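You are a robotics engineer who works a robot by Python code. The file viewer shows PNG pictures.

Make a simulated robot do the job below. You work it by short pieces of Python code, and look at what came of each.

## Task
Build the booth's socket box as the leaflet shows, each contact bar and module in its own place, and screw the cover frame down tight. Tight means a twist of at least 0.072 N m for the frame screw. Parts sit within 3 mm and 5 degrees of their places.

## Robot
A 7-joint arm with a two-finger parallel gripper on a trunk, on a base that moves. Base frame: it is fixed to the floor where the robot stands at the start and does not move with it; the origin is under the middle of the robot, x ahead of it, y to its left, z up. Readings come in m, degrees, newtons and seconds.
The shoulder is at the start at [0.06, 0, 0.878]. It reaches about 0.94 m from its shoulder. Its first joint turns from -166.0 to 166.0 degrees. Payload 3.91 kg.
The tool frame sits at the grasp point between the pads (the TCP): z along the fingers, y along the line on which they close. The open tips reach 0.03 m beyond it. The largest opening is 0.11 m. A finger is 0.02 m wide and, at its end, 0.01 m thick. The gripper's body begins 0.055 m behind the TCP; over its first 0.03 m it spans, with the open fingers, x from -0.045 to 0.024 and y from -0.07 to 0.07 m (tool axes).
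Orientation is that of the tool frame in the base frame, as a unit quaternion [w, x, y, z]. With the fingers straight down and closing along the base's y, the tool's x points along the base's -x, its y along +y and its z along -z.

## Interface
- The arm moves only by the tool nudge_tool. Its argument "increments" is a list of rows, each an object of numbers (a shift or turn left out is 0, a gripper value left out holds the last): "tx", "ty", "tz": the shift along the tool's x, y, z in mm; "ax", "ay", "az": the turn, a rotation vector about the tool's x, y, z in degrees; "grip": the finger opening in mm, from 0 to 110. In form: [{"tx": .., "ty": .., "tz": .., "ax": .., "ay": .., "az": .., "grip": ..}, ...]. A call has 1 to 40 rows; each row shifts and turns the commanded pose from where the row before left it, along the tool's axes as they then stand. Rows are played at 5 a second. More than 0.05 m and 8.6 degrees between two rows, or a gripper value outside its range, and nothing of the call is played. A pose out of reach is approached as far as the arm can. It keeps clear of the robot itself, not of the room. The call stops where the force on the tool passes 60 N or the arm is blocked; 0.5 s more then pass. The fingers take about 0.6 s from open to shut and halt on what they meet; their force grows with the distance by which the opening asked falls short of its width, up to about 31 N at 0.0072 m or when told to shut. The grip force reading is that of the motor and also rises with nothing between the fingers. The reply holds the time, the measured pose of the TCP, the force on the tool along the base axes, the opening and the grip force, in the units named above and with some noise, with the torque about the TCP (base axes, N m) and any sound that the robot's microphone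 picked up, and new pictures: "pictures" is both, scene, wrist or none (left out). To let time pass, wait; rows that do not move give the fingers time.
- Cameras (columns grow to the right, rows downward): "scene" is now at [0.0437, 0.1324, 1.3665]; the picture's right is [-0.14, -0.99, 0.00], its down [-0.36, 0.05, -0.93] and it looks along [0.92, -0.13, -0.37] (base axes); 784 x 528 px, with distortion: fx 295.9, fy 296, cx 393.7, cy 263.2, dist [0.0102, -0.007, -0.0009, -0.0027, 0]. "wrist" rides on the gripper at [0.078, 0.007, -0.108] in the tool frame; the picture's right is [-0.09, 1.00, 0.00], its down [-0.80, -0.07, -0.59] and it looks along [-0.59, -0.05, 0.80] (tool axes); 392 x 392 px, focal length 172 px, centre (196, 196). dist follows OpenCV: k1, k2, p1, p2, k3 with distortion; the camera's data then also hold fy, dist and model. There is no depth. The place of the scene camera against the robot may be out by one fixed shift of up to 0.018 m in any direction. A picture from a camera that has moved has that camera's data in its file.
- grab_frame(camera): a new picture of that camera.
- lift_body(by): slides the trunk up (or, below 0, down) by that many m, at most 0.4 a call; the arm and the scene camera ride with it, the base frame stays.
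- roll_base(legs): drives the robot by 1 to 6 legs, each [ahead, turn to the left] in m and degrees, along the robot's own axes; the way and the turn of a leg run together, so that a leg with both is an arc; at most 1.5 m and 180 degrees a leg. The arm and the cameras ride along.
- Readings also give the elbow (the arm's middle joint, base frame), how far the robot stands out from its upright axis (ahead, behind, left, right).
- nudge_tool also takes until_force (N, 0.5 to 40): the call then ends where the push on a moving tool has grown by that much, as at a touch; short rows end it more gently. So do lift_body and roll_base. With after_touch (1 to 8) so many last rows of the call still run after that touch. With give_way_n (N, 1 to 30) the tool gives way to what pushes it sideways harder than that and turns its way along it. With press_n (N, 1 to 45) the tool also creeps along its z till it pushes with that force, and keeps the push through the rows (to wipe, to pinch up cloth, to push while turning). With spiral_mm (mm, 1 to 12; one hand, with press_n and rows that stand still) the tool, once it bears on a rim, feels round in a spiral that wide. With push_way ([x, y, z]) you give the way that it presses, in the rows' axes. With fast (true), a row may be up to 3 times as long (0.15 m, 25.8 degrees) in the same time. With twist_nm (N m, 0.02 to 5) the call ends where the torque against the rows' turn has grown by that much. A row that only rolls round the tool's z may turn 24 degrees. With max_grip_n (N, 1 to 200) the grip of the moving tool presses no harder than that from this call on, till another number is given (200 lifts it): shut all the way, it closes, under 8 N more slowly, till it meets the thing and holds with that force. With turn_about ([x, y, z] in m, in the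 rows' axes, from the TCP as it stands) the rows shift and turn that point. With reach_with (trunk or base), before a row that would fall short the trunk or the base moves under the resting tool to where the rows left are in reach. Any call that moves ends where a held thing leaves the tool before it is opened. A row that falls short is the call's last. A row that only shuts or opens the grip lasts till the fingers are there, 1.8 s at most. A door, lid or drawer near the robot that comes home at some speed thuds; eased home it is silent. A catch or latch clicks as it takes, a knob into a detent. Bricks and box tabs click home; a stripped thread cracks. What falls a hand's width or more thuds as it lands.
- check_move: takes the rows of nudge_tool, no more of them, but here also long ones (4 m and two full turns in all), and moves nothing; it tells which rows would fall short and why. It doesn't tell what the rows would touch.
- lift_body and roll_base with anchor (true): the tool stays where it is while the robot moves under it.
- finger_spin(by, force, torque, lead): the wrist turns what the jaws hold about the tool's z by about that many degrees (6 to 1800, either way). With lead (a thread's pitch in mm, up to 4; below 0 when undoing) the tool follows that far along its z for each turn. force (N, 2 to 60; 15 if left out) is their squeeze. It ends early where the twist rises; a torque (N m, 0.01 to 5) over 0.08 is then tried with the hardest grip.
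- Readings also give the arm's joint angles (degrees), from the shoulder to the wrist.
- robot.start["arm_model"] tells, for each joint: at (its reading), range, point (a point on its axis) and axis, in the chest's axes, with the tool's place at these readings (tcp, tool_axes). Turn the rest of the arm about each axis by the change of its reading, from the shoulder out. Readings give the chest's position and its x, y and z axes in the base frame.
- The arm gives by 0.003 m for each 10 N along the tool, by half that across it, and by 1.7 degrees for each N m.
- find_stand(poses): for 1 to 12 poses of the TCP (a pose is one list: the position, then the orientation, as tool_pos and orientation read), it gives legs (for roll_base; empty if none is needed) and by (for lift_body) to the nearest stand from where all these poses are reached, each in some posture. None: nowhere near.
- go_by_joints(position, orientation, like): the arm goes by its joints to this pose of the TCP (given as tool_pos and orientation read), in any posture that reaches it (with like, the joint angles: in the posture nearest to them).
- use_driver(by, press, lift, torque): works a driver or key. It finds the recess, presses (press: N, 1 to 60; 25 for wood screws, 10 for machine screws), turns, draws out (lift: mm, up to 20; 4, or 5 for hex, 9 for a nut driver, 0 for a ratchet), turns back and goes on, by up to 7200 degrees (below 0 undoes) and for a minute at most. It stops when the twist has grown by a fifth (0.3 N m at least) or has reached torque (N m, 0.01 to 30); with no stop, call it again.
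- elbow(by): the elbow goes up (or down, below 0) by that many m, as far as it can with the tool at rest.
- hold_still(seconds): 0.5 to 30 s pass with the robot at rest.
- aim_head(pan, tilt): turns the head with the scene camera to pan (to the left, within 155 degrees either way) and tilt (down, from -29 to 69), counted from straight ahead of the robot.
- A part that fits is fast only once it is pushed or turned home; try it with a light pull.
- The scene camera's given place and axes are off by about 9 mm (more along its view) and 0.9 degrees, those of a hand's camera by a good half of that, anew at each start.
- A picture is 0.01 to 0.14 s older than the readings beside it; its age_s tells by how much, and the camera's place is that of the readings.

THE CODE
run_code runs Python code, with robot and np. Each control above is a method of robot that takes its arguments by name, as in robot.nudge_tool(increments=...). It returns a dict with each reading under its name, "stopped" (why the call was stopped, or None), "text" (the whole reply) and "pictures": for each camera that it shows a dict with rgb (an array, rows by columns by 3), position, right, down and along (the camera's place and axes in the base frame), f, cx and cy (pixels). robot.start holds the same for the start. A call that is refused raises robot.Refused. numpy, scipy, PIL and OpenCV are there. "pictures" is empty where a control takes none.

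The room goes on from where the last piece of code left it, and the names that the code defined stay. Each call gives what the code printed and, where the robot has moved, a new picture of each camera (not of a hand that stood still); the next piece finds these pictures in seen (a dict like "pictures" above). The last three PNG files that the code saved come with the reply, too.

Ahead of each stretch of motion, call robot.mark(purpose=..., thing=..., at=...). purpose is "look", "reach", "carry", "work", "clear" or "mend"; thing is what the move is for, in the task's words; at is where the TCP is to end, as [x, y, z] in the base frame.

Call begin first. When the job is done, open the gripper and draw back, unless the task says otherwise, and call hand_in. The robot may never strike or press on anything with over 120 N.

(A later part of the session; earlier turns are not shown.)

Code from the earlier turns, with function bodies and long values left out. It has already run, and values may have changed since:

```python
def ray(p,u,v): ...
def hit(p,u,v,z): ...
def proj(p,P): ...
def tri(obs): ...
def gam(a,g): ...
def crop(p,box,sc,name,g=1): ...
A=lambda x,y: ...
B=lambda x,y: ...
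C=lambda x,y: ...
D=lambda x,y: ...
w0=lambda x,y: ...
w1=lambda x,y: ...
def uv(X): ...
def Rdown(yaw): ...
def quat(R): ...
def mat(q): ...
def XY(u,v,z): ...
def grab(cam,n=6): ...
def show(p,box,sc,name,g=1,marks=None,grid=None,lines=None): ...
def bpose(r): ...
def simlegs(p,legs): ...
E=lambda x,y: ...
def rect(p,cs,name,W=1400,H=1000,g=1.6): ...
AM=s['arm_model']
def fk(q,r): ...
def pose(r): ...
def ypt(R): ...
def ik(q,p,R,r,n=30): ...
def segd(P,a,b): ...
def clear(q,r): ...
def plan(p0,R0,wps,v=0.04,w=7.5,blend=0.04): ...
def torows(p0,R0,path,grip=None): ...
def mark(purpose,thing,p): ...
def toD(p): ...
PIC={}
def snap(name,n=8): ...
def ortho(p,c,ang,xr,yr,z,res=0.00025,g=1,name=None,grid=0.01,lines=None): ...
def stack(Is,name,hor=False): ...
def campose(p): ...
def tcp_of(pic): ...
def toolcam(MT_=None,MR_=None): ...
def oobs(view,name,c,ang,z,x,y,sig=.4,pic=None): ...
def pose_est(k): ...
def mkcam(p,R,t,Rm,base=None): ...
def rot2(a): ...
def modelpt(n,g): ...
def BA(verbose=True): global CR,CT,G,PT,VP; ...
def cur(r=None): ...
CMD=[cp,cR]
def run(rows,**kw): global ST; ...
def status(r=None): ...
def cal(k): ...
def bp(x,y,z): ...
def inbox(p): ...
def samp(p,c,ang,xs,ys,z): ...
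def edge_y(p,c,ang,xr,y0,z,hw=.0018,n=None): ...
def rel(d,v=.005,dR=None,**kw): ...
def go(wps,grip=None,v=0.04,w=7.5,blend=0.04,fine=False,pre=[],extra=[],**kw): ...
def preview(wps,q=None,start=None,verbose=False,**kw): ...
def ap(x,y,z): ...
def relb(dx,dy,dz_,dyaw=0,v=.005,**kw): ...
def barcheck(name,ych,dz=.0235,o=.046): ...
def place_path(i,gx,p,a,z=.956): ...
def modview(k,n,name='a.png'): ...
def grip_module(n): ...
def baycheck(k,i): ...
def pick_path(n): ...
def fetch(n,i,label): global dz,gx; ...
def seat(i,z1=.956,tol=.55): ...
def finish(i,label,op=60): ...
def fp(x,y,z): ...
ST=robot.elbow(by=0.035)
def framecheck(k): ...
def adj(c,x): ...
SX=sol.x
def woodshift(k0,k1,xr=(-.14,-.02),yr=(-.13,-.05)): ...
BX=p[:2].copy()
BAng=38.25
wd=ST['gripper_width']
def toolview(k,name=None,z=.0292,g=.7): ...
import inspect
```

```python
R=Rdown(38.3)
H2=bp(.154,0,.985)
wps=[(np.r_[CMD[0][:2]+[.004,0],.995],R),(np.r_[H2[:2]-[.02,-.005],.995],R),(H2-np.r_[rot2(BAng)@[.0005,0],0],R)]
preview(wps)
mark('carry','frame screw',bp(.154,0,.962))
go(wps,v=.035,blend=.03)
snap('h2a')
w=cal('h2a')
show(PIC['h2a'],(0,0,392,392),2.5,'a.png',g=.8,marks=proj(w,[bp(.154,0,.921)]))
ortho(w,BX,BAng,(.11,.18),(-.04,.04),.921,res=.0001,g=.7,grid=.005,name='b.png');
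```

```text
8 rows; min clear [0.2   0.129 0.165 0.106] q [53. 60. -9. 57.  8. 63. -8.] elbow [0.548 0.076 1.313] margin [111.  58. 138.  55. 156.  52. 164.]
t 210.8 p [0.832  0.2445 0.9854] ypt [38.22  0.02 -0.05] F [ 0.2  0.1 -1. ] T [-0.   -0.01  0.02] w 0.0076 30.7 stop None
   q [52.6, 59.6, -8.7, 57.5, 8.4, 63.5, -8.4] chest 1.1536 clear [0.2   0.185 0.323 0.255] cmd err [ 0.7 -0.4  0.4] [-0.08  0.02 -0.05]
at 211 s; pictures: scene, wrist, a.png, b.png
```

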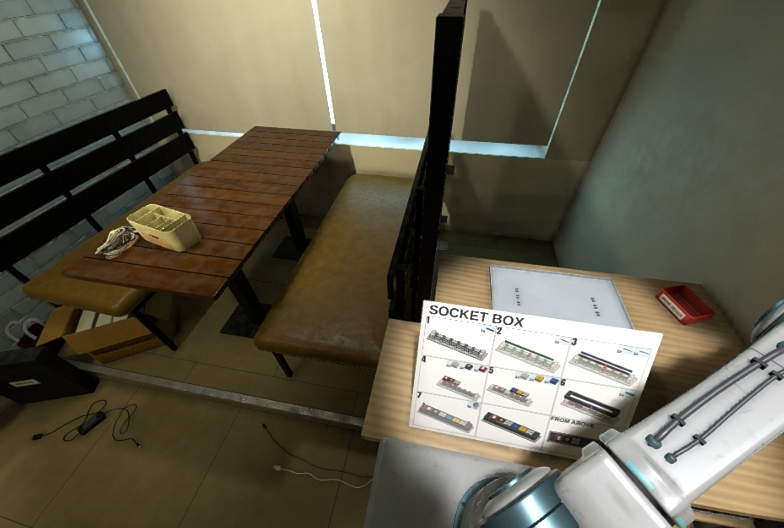

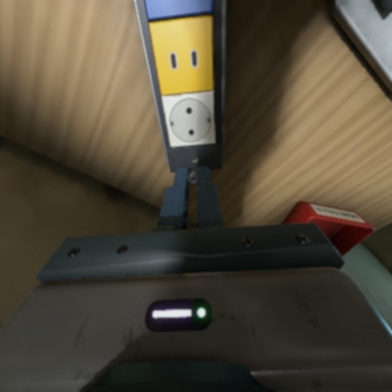

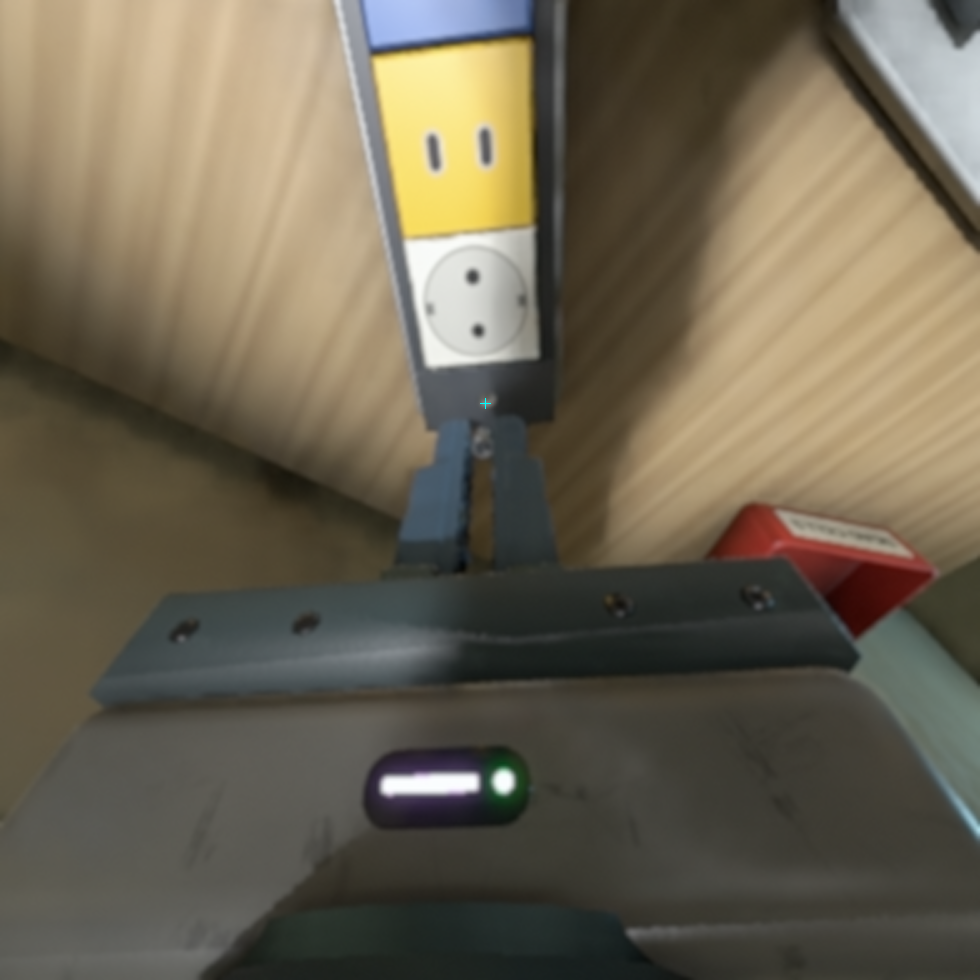

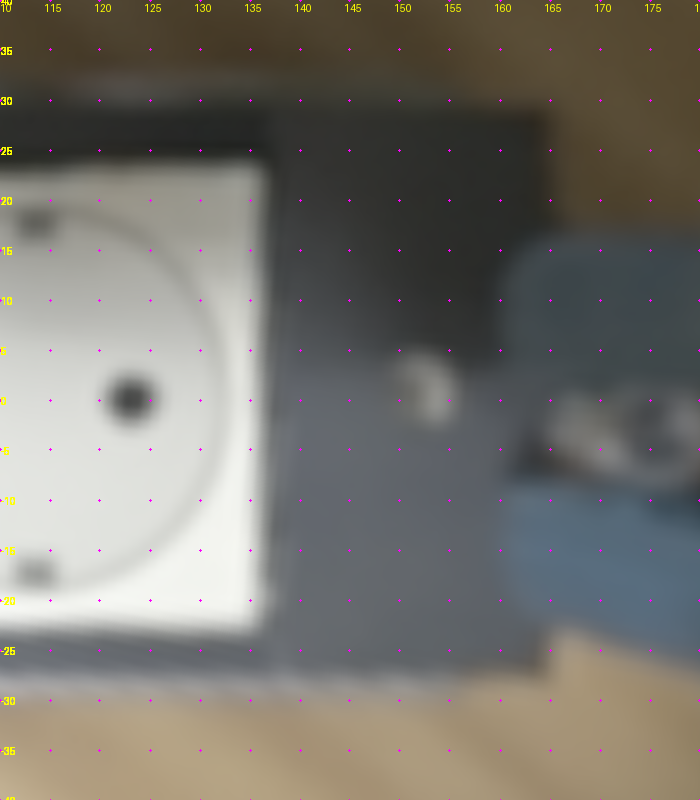

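```python
snap('h2a',24)
w=cal('h2a')
I,im=ortho(w,BX,BAng,(.14,.185),(-.015,.015),.921,res=.00005,g=.7,grid=.005,name='a.png')
print(inbox(pose_est('h2a')[0]),ypt(pose_est('h2a')[1]))
# predicted outline of screw in the fingers
p,R=pose_est('h2a')
def circ(c,r,R=np.eye(3)): 
    a=np.linspace(0,2*np.pi,40);return np.array(c)+r*(np.outer(np.cos(a),R[:,0])+np.outer(np.sin(a),R[:,1]))
L=[proj(w,circ(p+R@[-.0005,0,z],r,R)) for z,r in[(.0278,.004),(.0308,.004),(.0428,.002)]]
show(PIC['h2a'],(178,150,210,190),24,'b.png',g=.7,lines=L)
show(PIC['h2a'],(178,150,210,190),24,'c.png',g=.7,grid=5)
```

```text
[ 0.1538 -0.0007  0.9854] [38.2188  0.0176 -0.0505]
at 211 s; pictures: a.png, b.png, c.png
```

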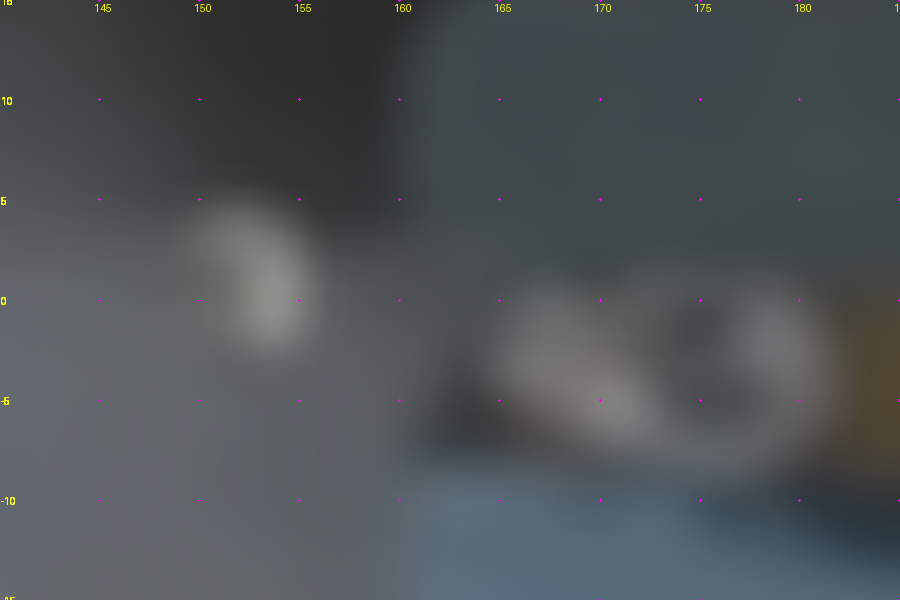

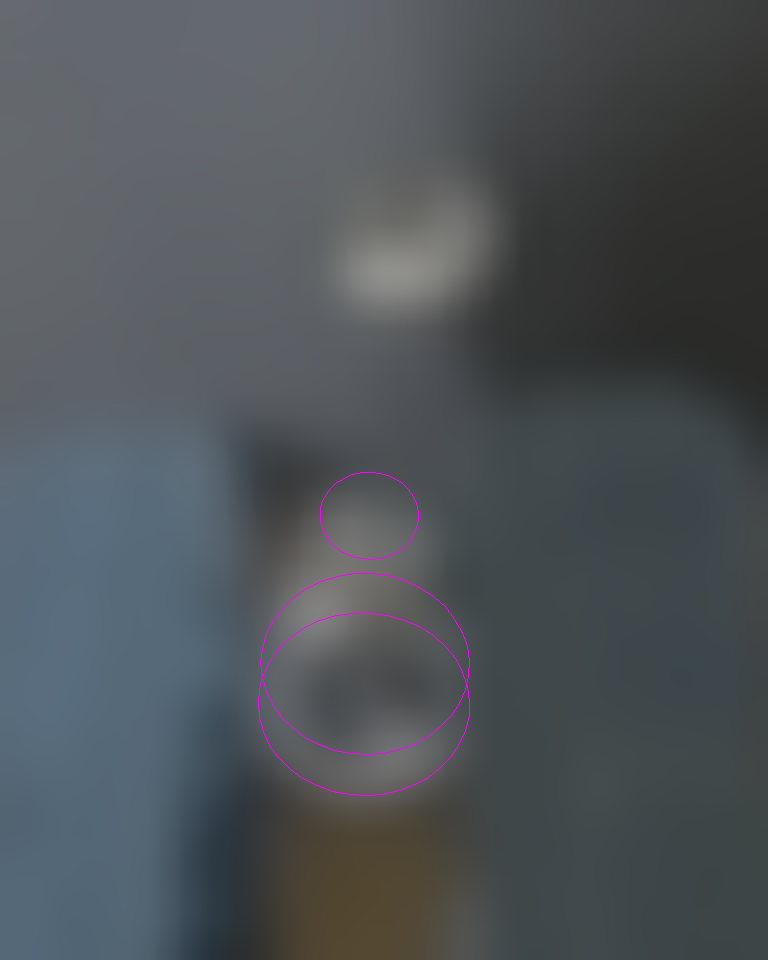

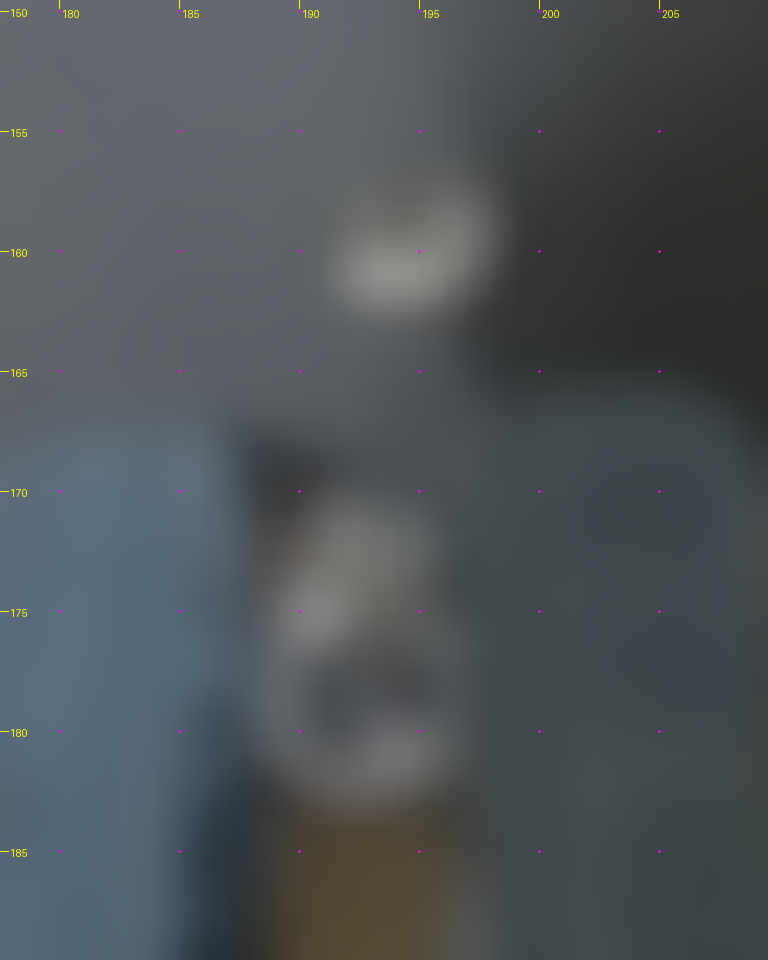

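```python
relb(-2.1,1.6,-19,v=.012)
snap('h2b',24)
def screwview(k,xr,name='a.png',off=(-.0004,0)):
    w=cal(k);p,R=pose_est(k)
    print('tcp in box',inbox(p),ypt(R))
    Ls=[]
    for z,r in[(.0278,.0045),(.0408,.0025)]:
        c=circ(p+R@[off[0],off[1],z],r,R);uv=proj(w,c);Ls.append([inbox(hit(w,u,v,.921))[:2] for u,v in uv])
    A=ortho(w,BX,BAng,xr,(-.012,.012),.921,res=.00005,g=.7,grid=.005,lines=Ls)[0]
    B=ortho(w,BX,BAng,xr,(-.012,.012),.921,res=.00005,g=.7,grid=.005)[0]
    stack([A,B],name)
screwview('h2b',(.13,.175))
ortho(cal('h2b'),BX,BAng,(.11,.18),(-.04,.04),.921,res=.0001,g=.7,grid=.005,name='b.png');
```

```text
t 212.0 p [0.8297 0.245  0.9658] ypt [38.25  0.06 -0.1 ] F [-0.1  0.6 -0.8] T [-0.02  0.01 -0.01] w 0.0076 30.8 stop None
   q [52.5, 60.9, -8.6, 58.4, 8.5, 61.3, -8.4] chest 1.1536 clear [0.193 0.177 0.321 0.254] cmd err [ 1.1  0.2 -0.2] [-0.06  0.06 -0.1 ]
tcp in box [0.1523 0.0011 0.9658] [38.2451  0.0563 -0.1013]
at 212 s; pictures: scene, wrist, a.png, b.png
```

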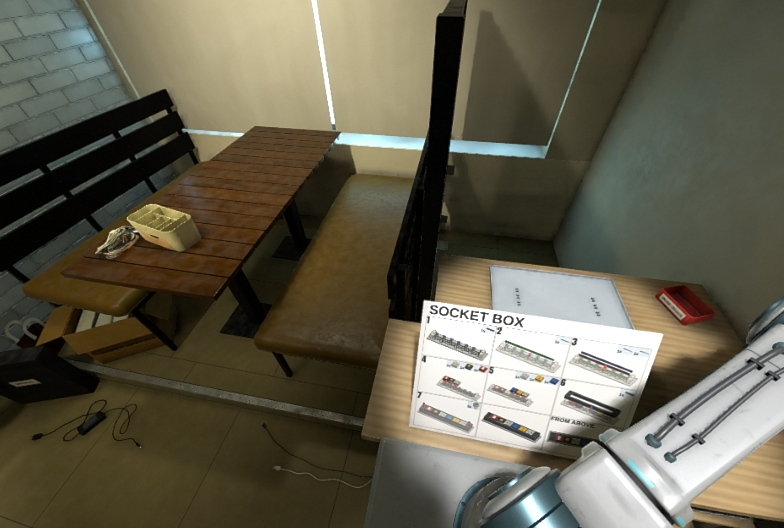

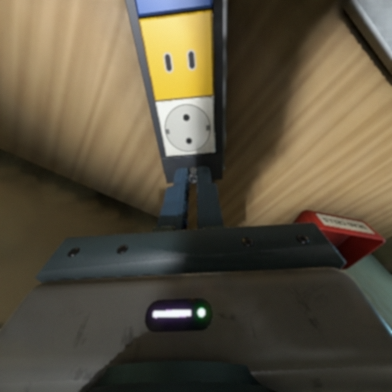

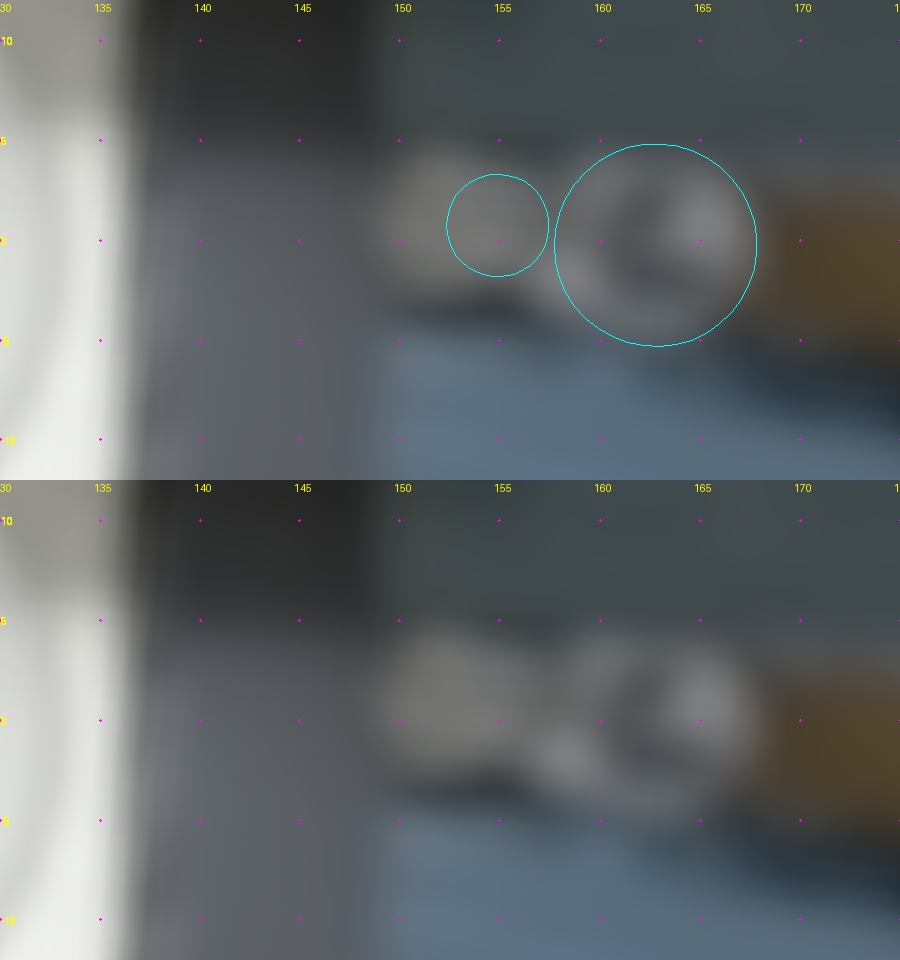

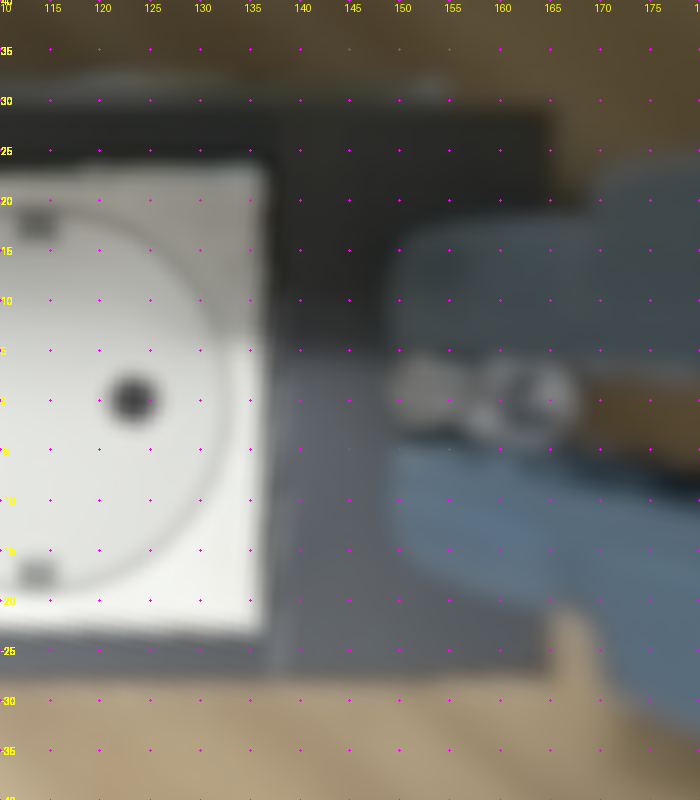

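```python
d=np.r_[rot2(BAng)@[-.0005,-.0004],-.002]
go([(CMD[0]+d,CMD[1]),(CMD[0]+d+[0,0,-.012],CMD[1])],v=.0012,blend=.001,until_force=2.5)
print(ST['text'])
snap('h2c',16);screwview('h2c',(.13,.175))
```

```text
t 214.7 p [0.8298 0.2444 0.9579] ypt [38.25  0.11 -0.11] F [-0.7 -0.6  0.8] T [0.01 0.02 0.04] w 0.0076 31.0 stop stopped in row 11: the force on the tool changed by as much as was asked; the commanded pose now lies on the row's line, as far along as the tool got
   q [52.5, 61.3, -8.5, 58.8, 8.5, 60.4, -8.5] chest 1.1536 clear [0.191 0.174 0.32  0.254] cmd err [1.2 0.2 5.9] [-0.05  0.11 -0.11]
    {'stopped in row 11': "the force on the tool changed by as much as was asked; the commanded pose now lies on the row's line, as far along as the tool got"}
t: 214.7
tool_pos: [1.1408, -0.3129, 0.9582]
orientation: [0.0, -0.004, 1.0, -0.002]
ft_force: [-0.9, -0.1, 0.8]
wrist_torque: [0.02, 0.01, 0.04]
gripper_width: 0.0076
grip_force: 31.0
joint angles: [52.5, 61.3, -8.5, 58.8, 8.5, 60.4, -8.5]
elbow: [0.8253, -0.2752, 1.3017]
joints allow a turn about the tool's z of: [200.0, -190.0]
trunk travel left (down, up): [-0.599, 0.011]
robot x, y, heading: [0.4322, -0.3164, 52.9]
stands out: [0.491, 0.256, 0.258, 0.617]
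chest position: [0.4322, -0.3182, 1.1536]
chest axes: [[0.6039, 0.7971, 0.0], [-0.7971, 0.6039, 0.0001], [0.0001, 0.0, 1.0]]
head pan, tilt: [10.1, 45.0]
stopped in row 11: the force on the tool changed by as much as was asked; the commanded pose now lies on the row's line, as far along as the tool got
tcp in box [0.152  0.0006 0.9579] [38.2515  0.1097 -0.1081]
at 215 s; pictures: scene, wrist, a.png
```

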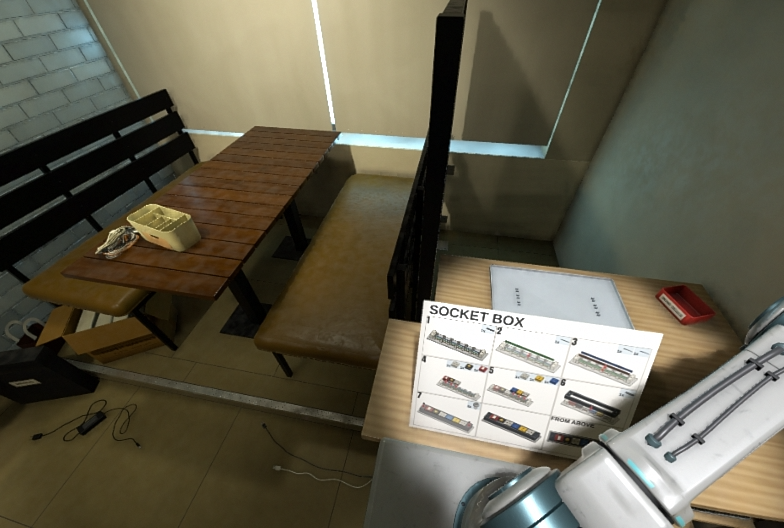

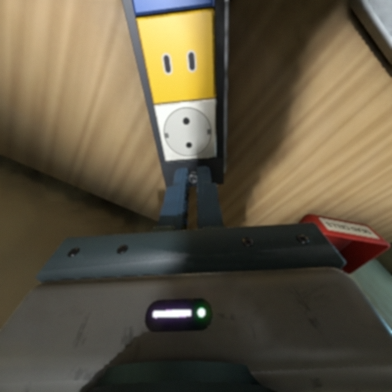

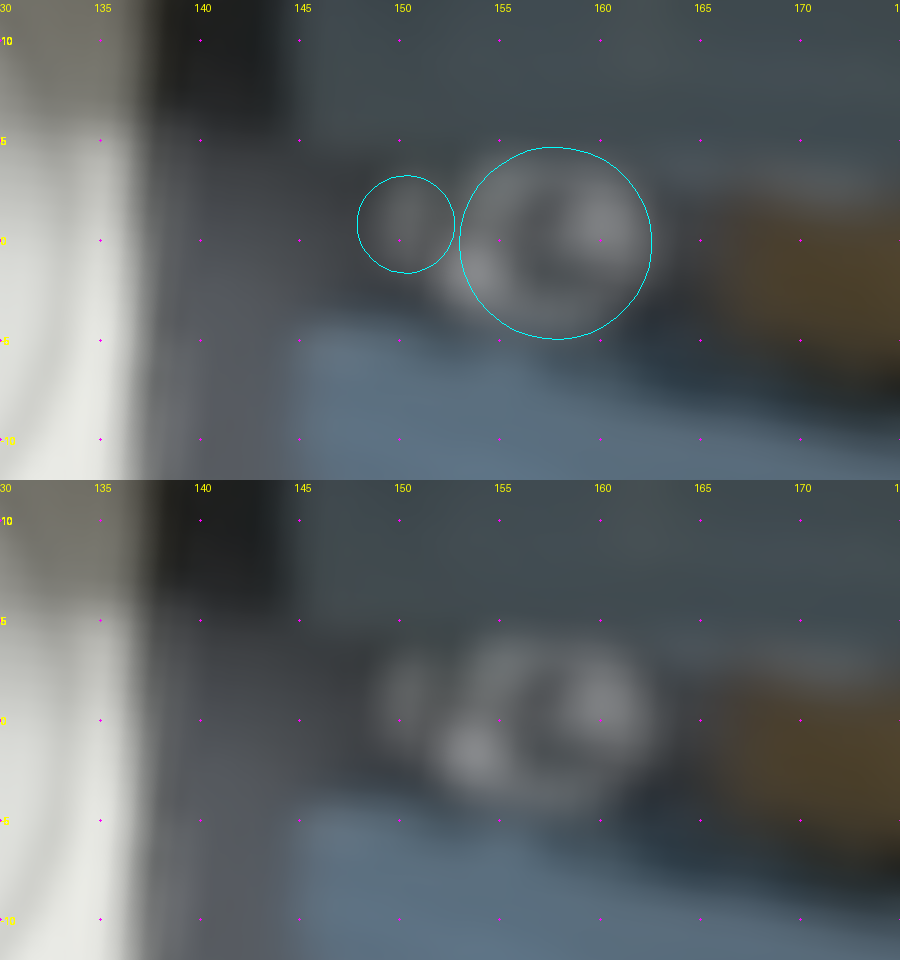

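```python
mark('work','frame screw',np.r_[CMD[0][:2],.953])
print(CMD[0])
angs=[8,16,20,22,22,22,22,22,16,8]
rows=[{'az':a,'tz':(0.7 if i==0 else 0)+a/360*1.0} for i,a in enumerate(angs)]+[{'tz':0},{'tz':0}]
run(rows,twist_nm=.12)
print(ST['text'])
snap('h2d',16);toolview('h2d','a.png');
stack([toolview('h2c'),toolview('h2d')],'a.png')
```

```text
[0.8285 0.2442 0.9575]
t 217.2 p [0.8316 0.245  0.9553] ypt [-140.12    0.33    0.24] F [ 4.7  0.3 -2.4] T [ 0.04 -0.1   0.03] w 0.0076 30.9 stop None
   q [38.3, 67.5, -41.4, 58.8, 41.8, 66.3, 154.3] chest 1.1536 clear [0.134 0.123 0.321 0.402] cmd err [ 3.1  0.8 -1. ] [-0.42  0.33  0.24]
    {'mean force': [3.98, -1.75, -2.47]}
t: 217.2
tool_pos: [1.1431, -0.3136, 0.9546]
orientation: [0.0, 1.0, 0.018, 0.003]
ft_force: [3.9, -2.6, -2.4]
mean force: [3.98, -1.75, -2.47]
wrist_torque: [-0.03, -0.1, 0.03]
gripper_width: 0.0076
grip_force: 30.9
joint angles: [38.3, 67.5, -41.4, 58.8, 41.8, 66.3, 154.3]
elbow: [0.8255, -0.2034, 1.2728]
joints allow a turn about the tool's z of: [20.0, -360.0]
trunk travel left (down, up): [-0.599, 0.011]
robot x, y, heading: [0.4322, -0.3164, 52.8]
stands out: [0.498, 0.255, 0.258, 0.654]
chest position: [0.4328, -0.3184, 1.1536]
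chest axes: [[0.6041, 0.7969, -0.0002], [-0.7969, 0.6041, 0.0007], [0.0007, -0.0003, 1.0]]
head pan, tilt: [10.1, 45.0]
at 217 s; pictures: scene, wrist, a.png
```

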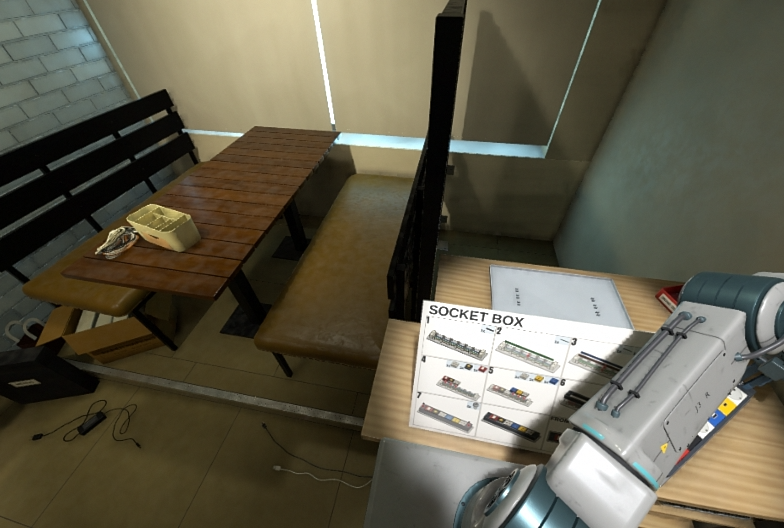

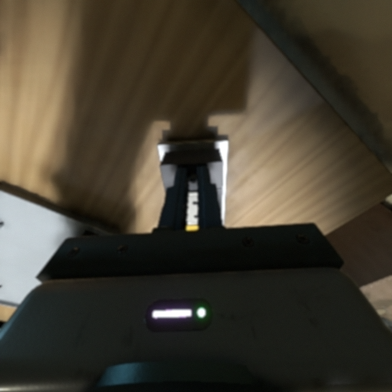

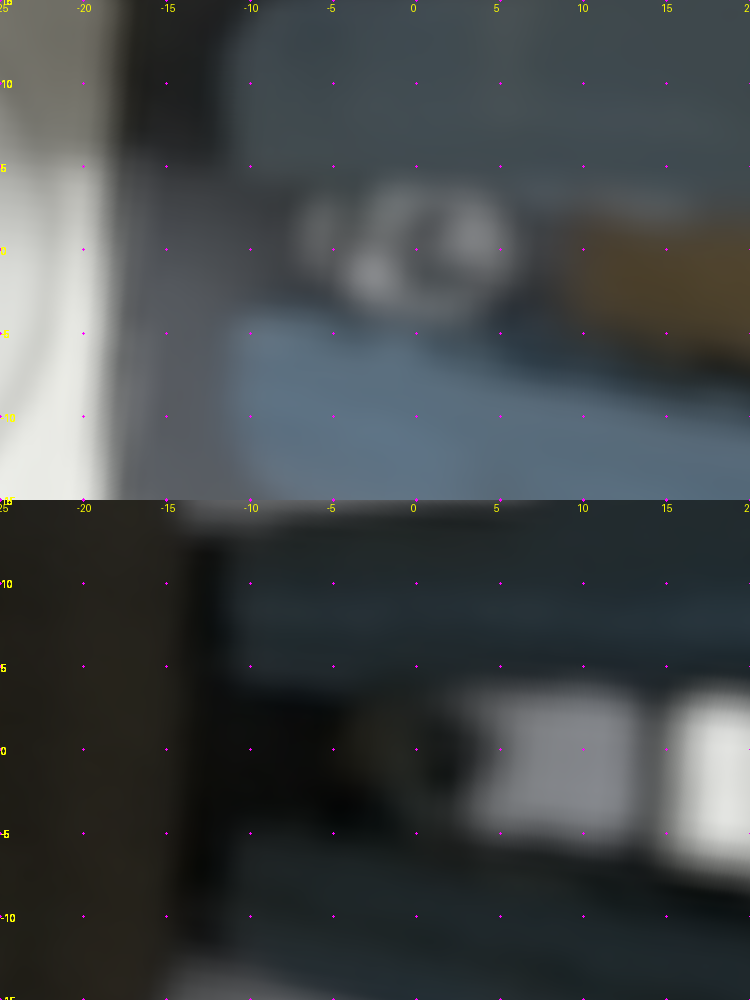

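```python
snap('h2d',24)
print(inbox(pose_est('h2d')[0]))
ortho(cal('h2d'),BX,BAng,(.12,.21),(-.05,.05),.921,res=.0001,g=.45,grid=.005,name='a.png');
stack([toolview('h2c'),toolview('h2d',g=.4)],'b.png')
print(AM['range'])
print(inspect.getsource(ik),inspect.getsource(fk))
```

```text
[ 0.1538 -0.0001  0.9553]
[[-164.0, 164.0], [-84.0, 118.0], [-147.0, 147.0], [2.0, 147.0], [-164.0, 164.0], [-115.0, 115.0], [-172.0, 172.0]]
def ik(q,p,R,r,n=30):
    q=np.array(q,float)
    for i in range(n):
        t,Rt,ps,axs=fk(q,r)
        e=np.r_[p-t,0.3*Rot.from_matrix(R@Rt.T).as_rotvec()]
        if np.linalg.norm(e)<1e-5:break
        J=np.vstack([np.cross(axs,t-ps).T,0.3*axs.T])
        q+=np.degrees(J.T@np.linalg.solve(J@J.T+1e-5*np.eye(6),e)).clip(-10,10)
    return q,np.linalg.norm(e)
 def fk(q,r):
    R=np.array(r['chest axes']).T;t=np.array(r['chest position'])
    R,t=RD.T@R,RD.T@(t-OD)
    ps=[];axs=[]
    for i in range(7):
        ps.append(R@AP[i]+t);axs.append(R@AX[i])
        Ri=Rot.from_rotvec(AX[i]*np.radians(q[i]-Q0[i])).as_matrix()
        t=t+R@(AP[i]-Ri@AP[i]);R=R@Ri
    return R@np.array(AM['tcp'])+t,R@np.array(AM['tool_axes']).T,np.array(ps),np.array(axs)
at 217 s; pictures: a.png, b.png
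```

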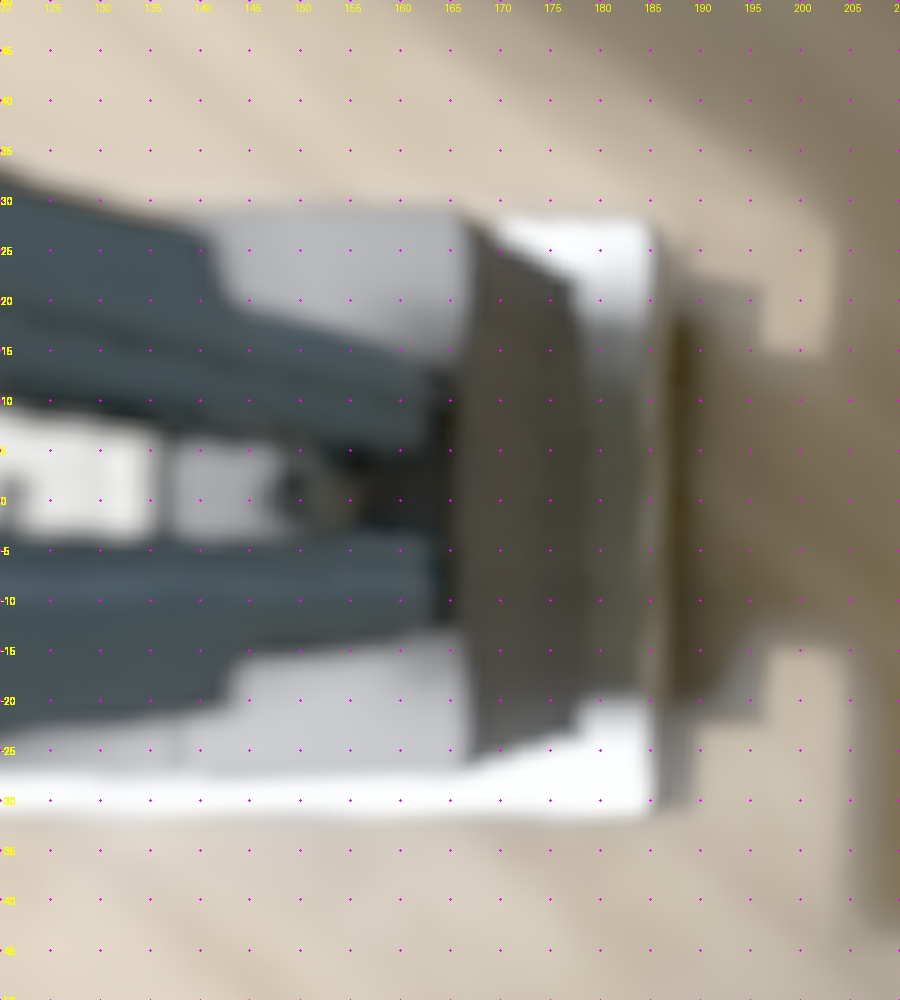

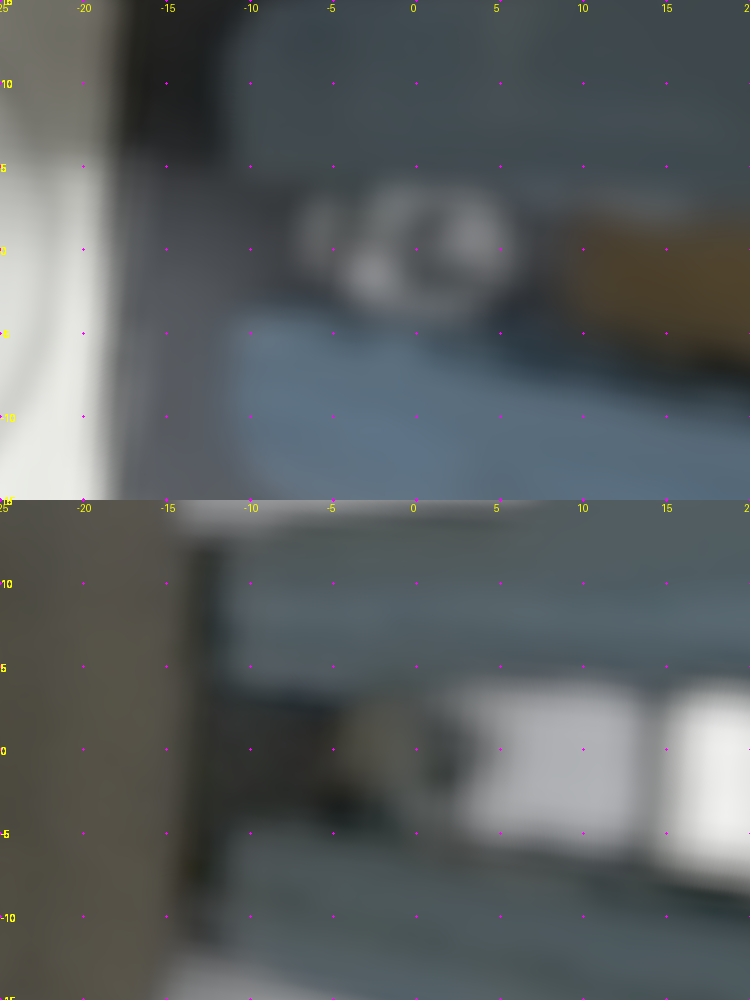

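```python
def prof(total,mx=22):
    n=1
    while True:
        k=np.arange(n);sp=np.minimum(1,np.minimum((k+1)*.5,(n-k)*.5))
        if sp.sum()*mx>=abs(total):break
        n+=1
    return np.cumsum(sp)/sp.sum()
def dirv(y): return np.array([np.cos(np.radians(y)),np.sin(np.radians(y))])
S2=np.array([.8291,.2443])
y0=ypt(CMD[1])[0];y1=BAng+55;print(y0,y1,CMD[0])
rows=[{'grip':14},{'tz':-1.5}]
f=np.diff(np.r_[0,prof(y1-y0-14)])
rows+=[{'az':round(float(-(y1-y0-14)*a),3)} for a in f]
pA=CMD[0]+[0,0,.0015];RA=Rdown(y1-14);pB=np.r_[S2+.005*dirv(y1),.9555]
rows+=torows(pA,RA,[(np.r_[(pA[:2]*.3+pB[:2]*.7),pA[2]],Rdown(y1-6)),(pB,Rdown(y1))])
print(rows)
print(robot.check_move(increments=rows)['text'])
run(rows)
snap('h2e',24)
print(inbox(pose_est('h2e')[0]))
ortho(cal('h2e'),BX,BAng,(.11,.19),(-.04,.04),.921,res=.0001,g=.6,grid=.005,name='a.png');
toolview('h2e','b.png',g=.6);
```

```text
-139.69939175129701 93.25 [0.8285 0.2442 0.9563]
[{'grip': 14}, {'tz': -1.5}, {'az': -10.947}, {'az': -21.895}, {'az': -21.895}, {'az': -21.895}, {'az': -21.895}, {'az': -21.895}, {'az': -21.895}, {'az': -21.895}, {'az': -21.895}, {'az': -21.895}, {'az': -10.947}, {'tx': -3.525, 'ty': 0.474, 'tz': 0.0, 'ax': 0.0, 'ay': 0.0, 'az': -8.0}, {'tx': -1.524, 'ty': -0.009, 'tz': 2.348, 'ax': 0.0, 'ay': 0.0, 'az': -6.0}]
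every row is in reach
t 221.8 p [0.8295 0.2495 0.9558] ypt [93.28 -0.04  0.12] F [-0.2  0.7 -1. ] T [ 0.   -0.02  0.01] w 0.0138 0.2 stop None
   q [57.9, 61.8, 3.8, 57.8, -3.7, 60.5, -57.0] chest 1.1536 clear [0.202 0.185 0.321 0.312] cmd err [0.6 0.2 0.3] [ 0.03 -0.04  0.12]
[0.1549 0.0048 0.9558]
at 222 s; pictures: scene, wrist, a.png, b.png
```

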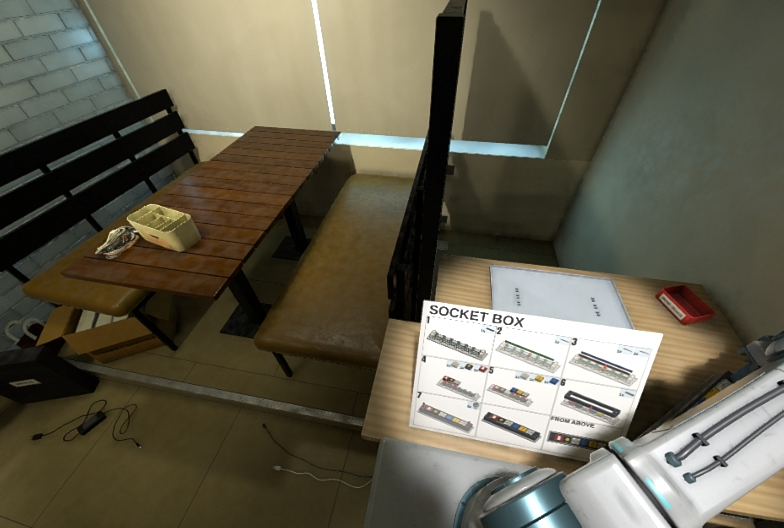

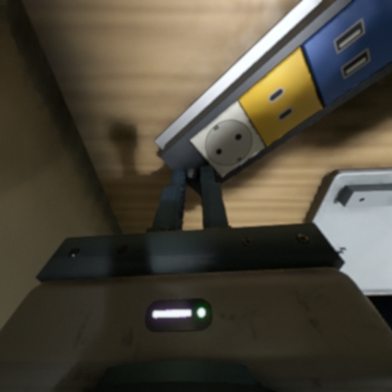

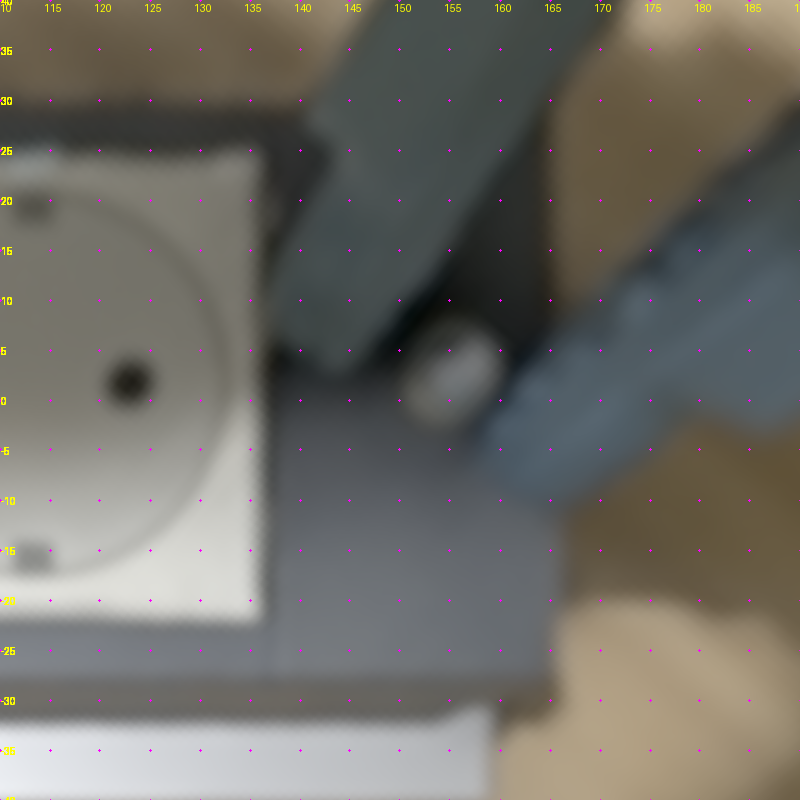

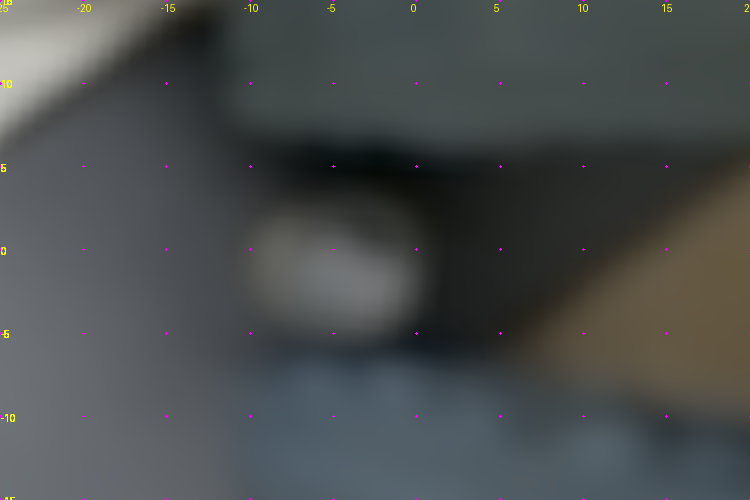

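```python
def arc(S,ya,yb,off,za,zb,mx=22):
    return [(np.r_[S+off*dirv(ya+(yb-ya)*f),za+(zb-za)*f],Rdown(ya+(yb-ya)*f)) for f in prof(yb-ya,mx)]
def turn_rows(p0,R0,S,ya,yb,off,z,lead,g,mx=22):
    pa=np.r_[S+off*dirv(ya),z];rows=[]
    if np.linalg.norm(pa-p0)>1e-4: rows+=torows(p0,R0,[(pa,Rdown(ya))]);p0,R0=pa,Rdown(ya)
    rows.append({'grip':g})
    path=arc(S,ya,yb,off,z,z-lead*(ya-yb)/360,mx)
    return rows+torows(p0,R0,path),path[-1]
def back_rows(p0,R0,S,ya,off,z,op=13.5):
    path=arc(S,ypt(R0)[0],ya,off,p0[2],z)
    return [{'grip':op}]+torows(p0,R0,path),path[-1]
S2=np.array([.8302,.2446]);YA,YB=BAng+55,BAng-55
rows,_=turn_rows(CMD[0],CMD[1],S2,YA,YB,.005,.9545,.001,4.0)
run(rows,twist_nm=.12)
snap('h2f',24)
print(inbox(pose_est('h2f')[0]))
ortho(cal('h2f'),BX,BAng,(.11,.19),(-.04,.04),.921,res=.0001,g=.6,grid=.005,name='a.png');
toolview('h2f','b.png',g=.6);
```

```text
t 224.0 p [0.8353 0.2419 0.9554] ypt [-17.05   0.08   0.31] F [ 0.1 -0.8  2.9] T [-0.04  0.04 -0.01] w 0.008 23.5 stop None
   q [48.7, 63.2, -18.3, 57.3, 18.8, 61.8, 41.4] chest 1.1536 clear [0.173 0.161 0.326 0.274] cmd err [ 0.3 -1.3  1.2] [-0.3   0.08  0.31]
[ 0.1547 -0.0048  0.9554]
at 224 s; pictures: scene, wrist, a.png, b.png
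```

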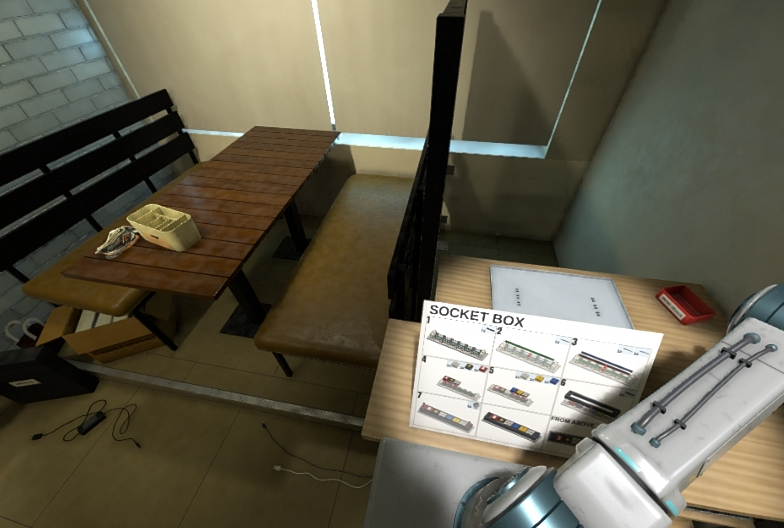

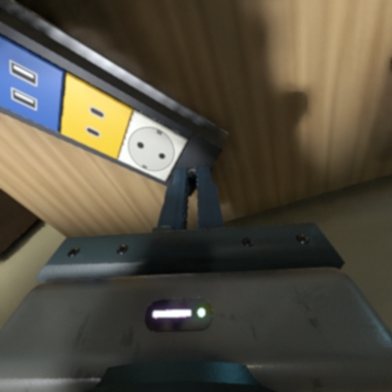

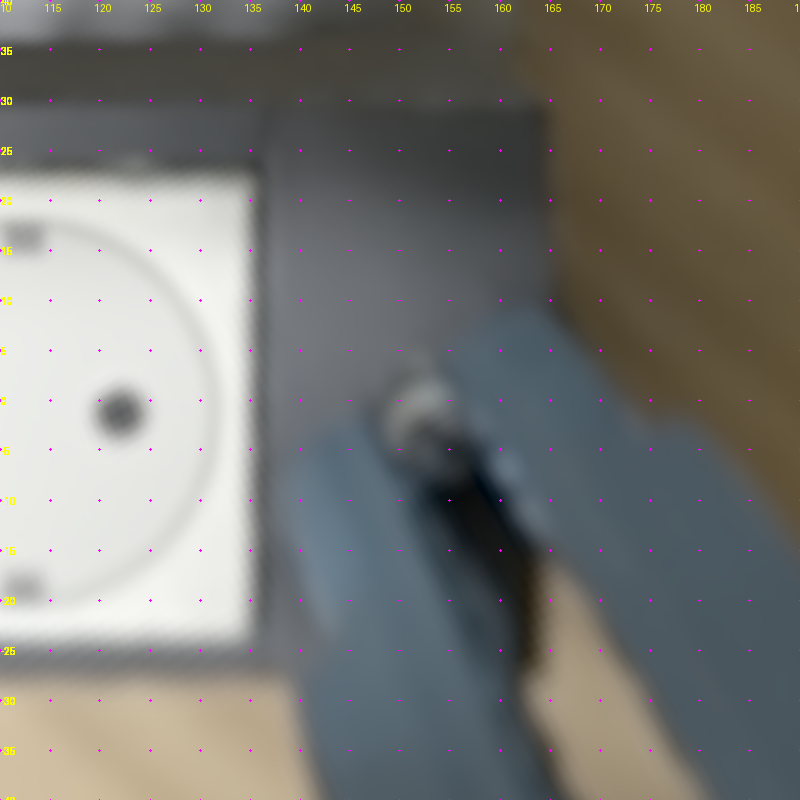

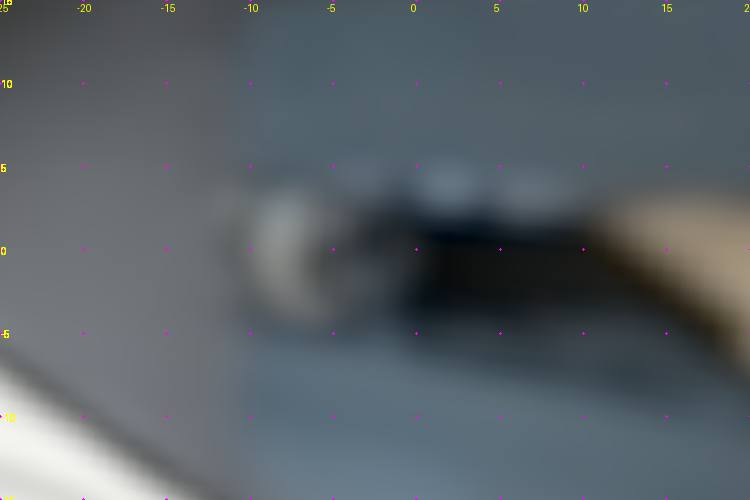

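```python
def cycle(S,ya,yb,off,z,lead,g,mx=22,op=13.5,guard=None,extra=[]):
    r1,(p,R)=back_rows(CMD[0],CMD[1],S,ya,off,z,op)
    r2,_=turn_rows(p,R,S,ya,yb,off,z,lead,g,mx)
    if guard:
        run(r1);return run(r2+extra,twist_nm=guard)
    return run(r1+r2+extra)
for i in range(4):
    r=cycle(S2,YA,YB,.005,.9545,.0008,4.0)
    if r['stopped'] or np.linalg.norm(r['ft_force'])>10: break
snap('h2g',24)
print(inbox(pose_est('h2g')[0]))
ortho(cal('h2g'),BX,BAng,(.11,.19),(-.04,.04),.921,res=.0001,g=.6,grid=.005,name='a.png');
stack([toolview('h2f',g=.6),toolview('h2g',g=.6)],'b.png')
```

```text
t 228.3 p [0.8355 0.2418 0.9551] ypt [-17.05  -0.18   0.03] F [-0.1 -1.   0.1] T [-0.07 -0.01  0.03] w 0.0079 23.4 stop None
   q [48.6, 63.4, -18.5, 57.0, 18.8, 62.3, 41.5] chest 1.1536 clear [0.172 0.159 0.326 0.274] cmd err [ 0.5 -1.4  0.9] [-0.3  -0.18  0.03]
t 232.7 p [0.836  0.2424 0.9545] ypt [-17.12  -0.06   0.2 ] F [3.5 0.4 1.2] T [ 0.03 -0.14 -0.01] w 0.008 23.1 stop None
   q [48.5, 63.3, -18.7, 57.3, 19.1, 61.9, 41.3] chest 1.1536 clear [0.172 0.16  0.326 0.275] cmd err [ 1.  -0.7  0.2] [-0.37 -0.06  0.2 ]
t 237.0 p [0.8345 0.2425 0.9552] ypt [-17.13   0.08   0.3 ] F [1.9 0.6 0.8] T [ 0.07 -0.11 -0.01] w 0.008 23.8 stop None
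   q [48.3, 63.1, -18.8, 57.7, 19.3, 61.6, 41.2] chest 1.1536 clear [0.173 0.16  0.325 0.273] cmd err [-0.5 -0.7  0.9] [-0.38  0.08  0.3 ]
t 241.3 p [0.8338 0.2428 0.955 ] ypt [-17.08  -0.2    0.33] F [-1.6  2.6  0.3] T [ 0.02  0.   -0.03] w 0.0079 23.9 stop None
   q [48.4, 63.2, -18.9, 57.5, 19.6, 61.9, 41.1] chest 1.1536 clear [0.172 0.16  0.325 0.274] cmd err [-1.2 -0.4  0.8] [-0.33 -0.2   0.33]
[ 0.1541 -0.0032  0.955 ]
at 241 s; pictures: scene, wrist, a.png, b.png
```

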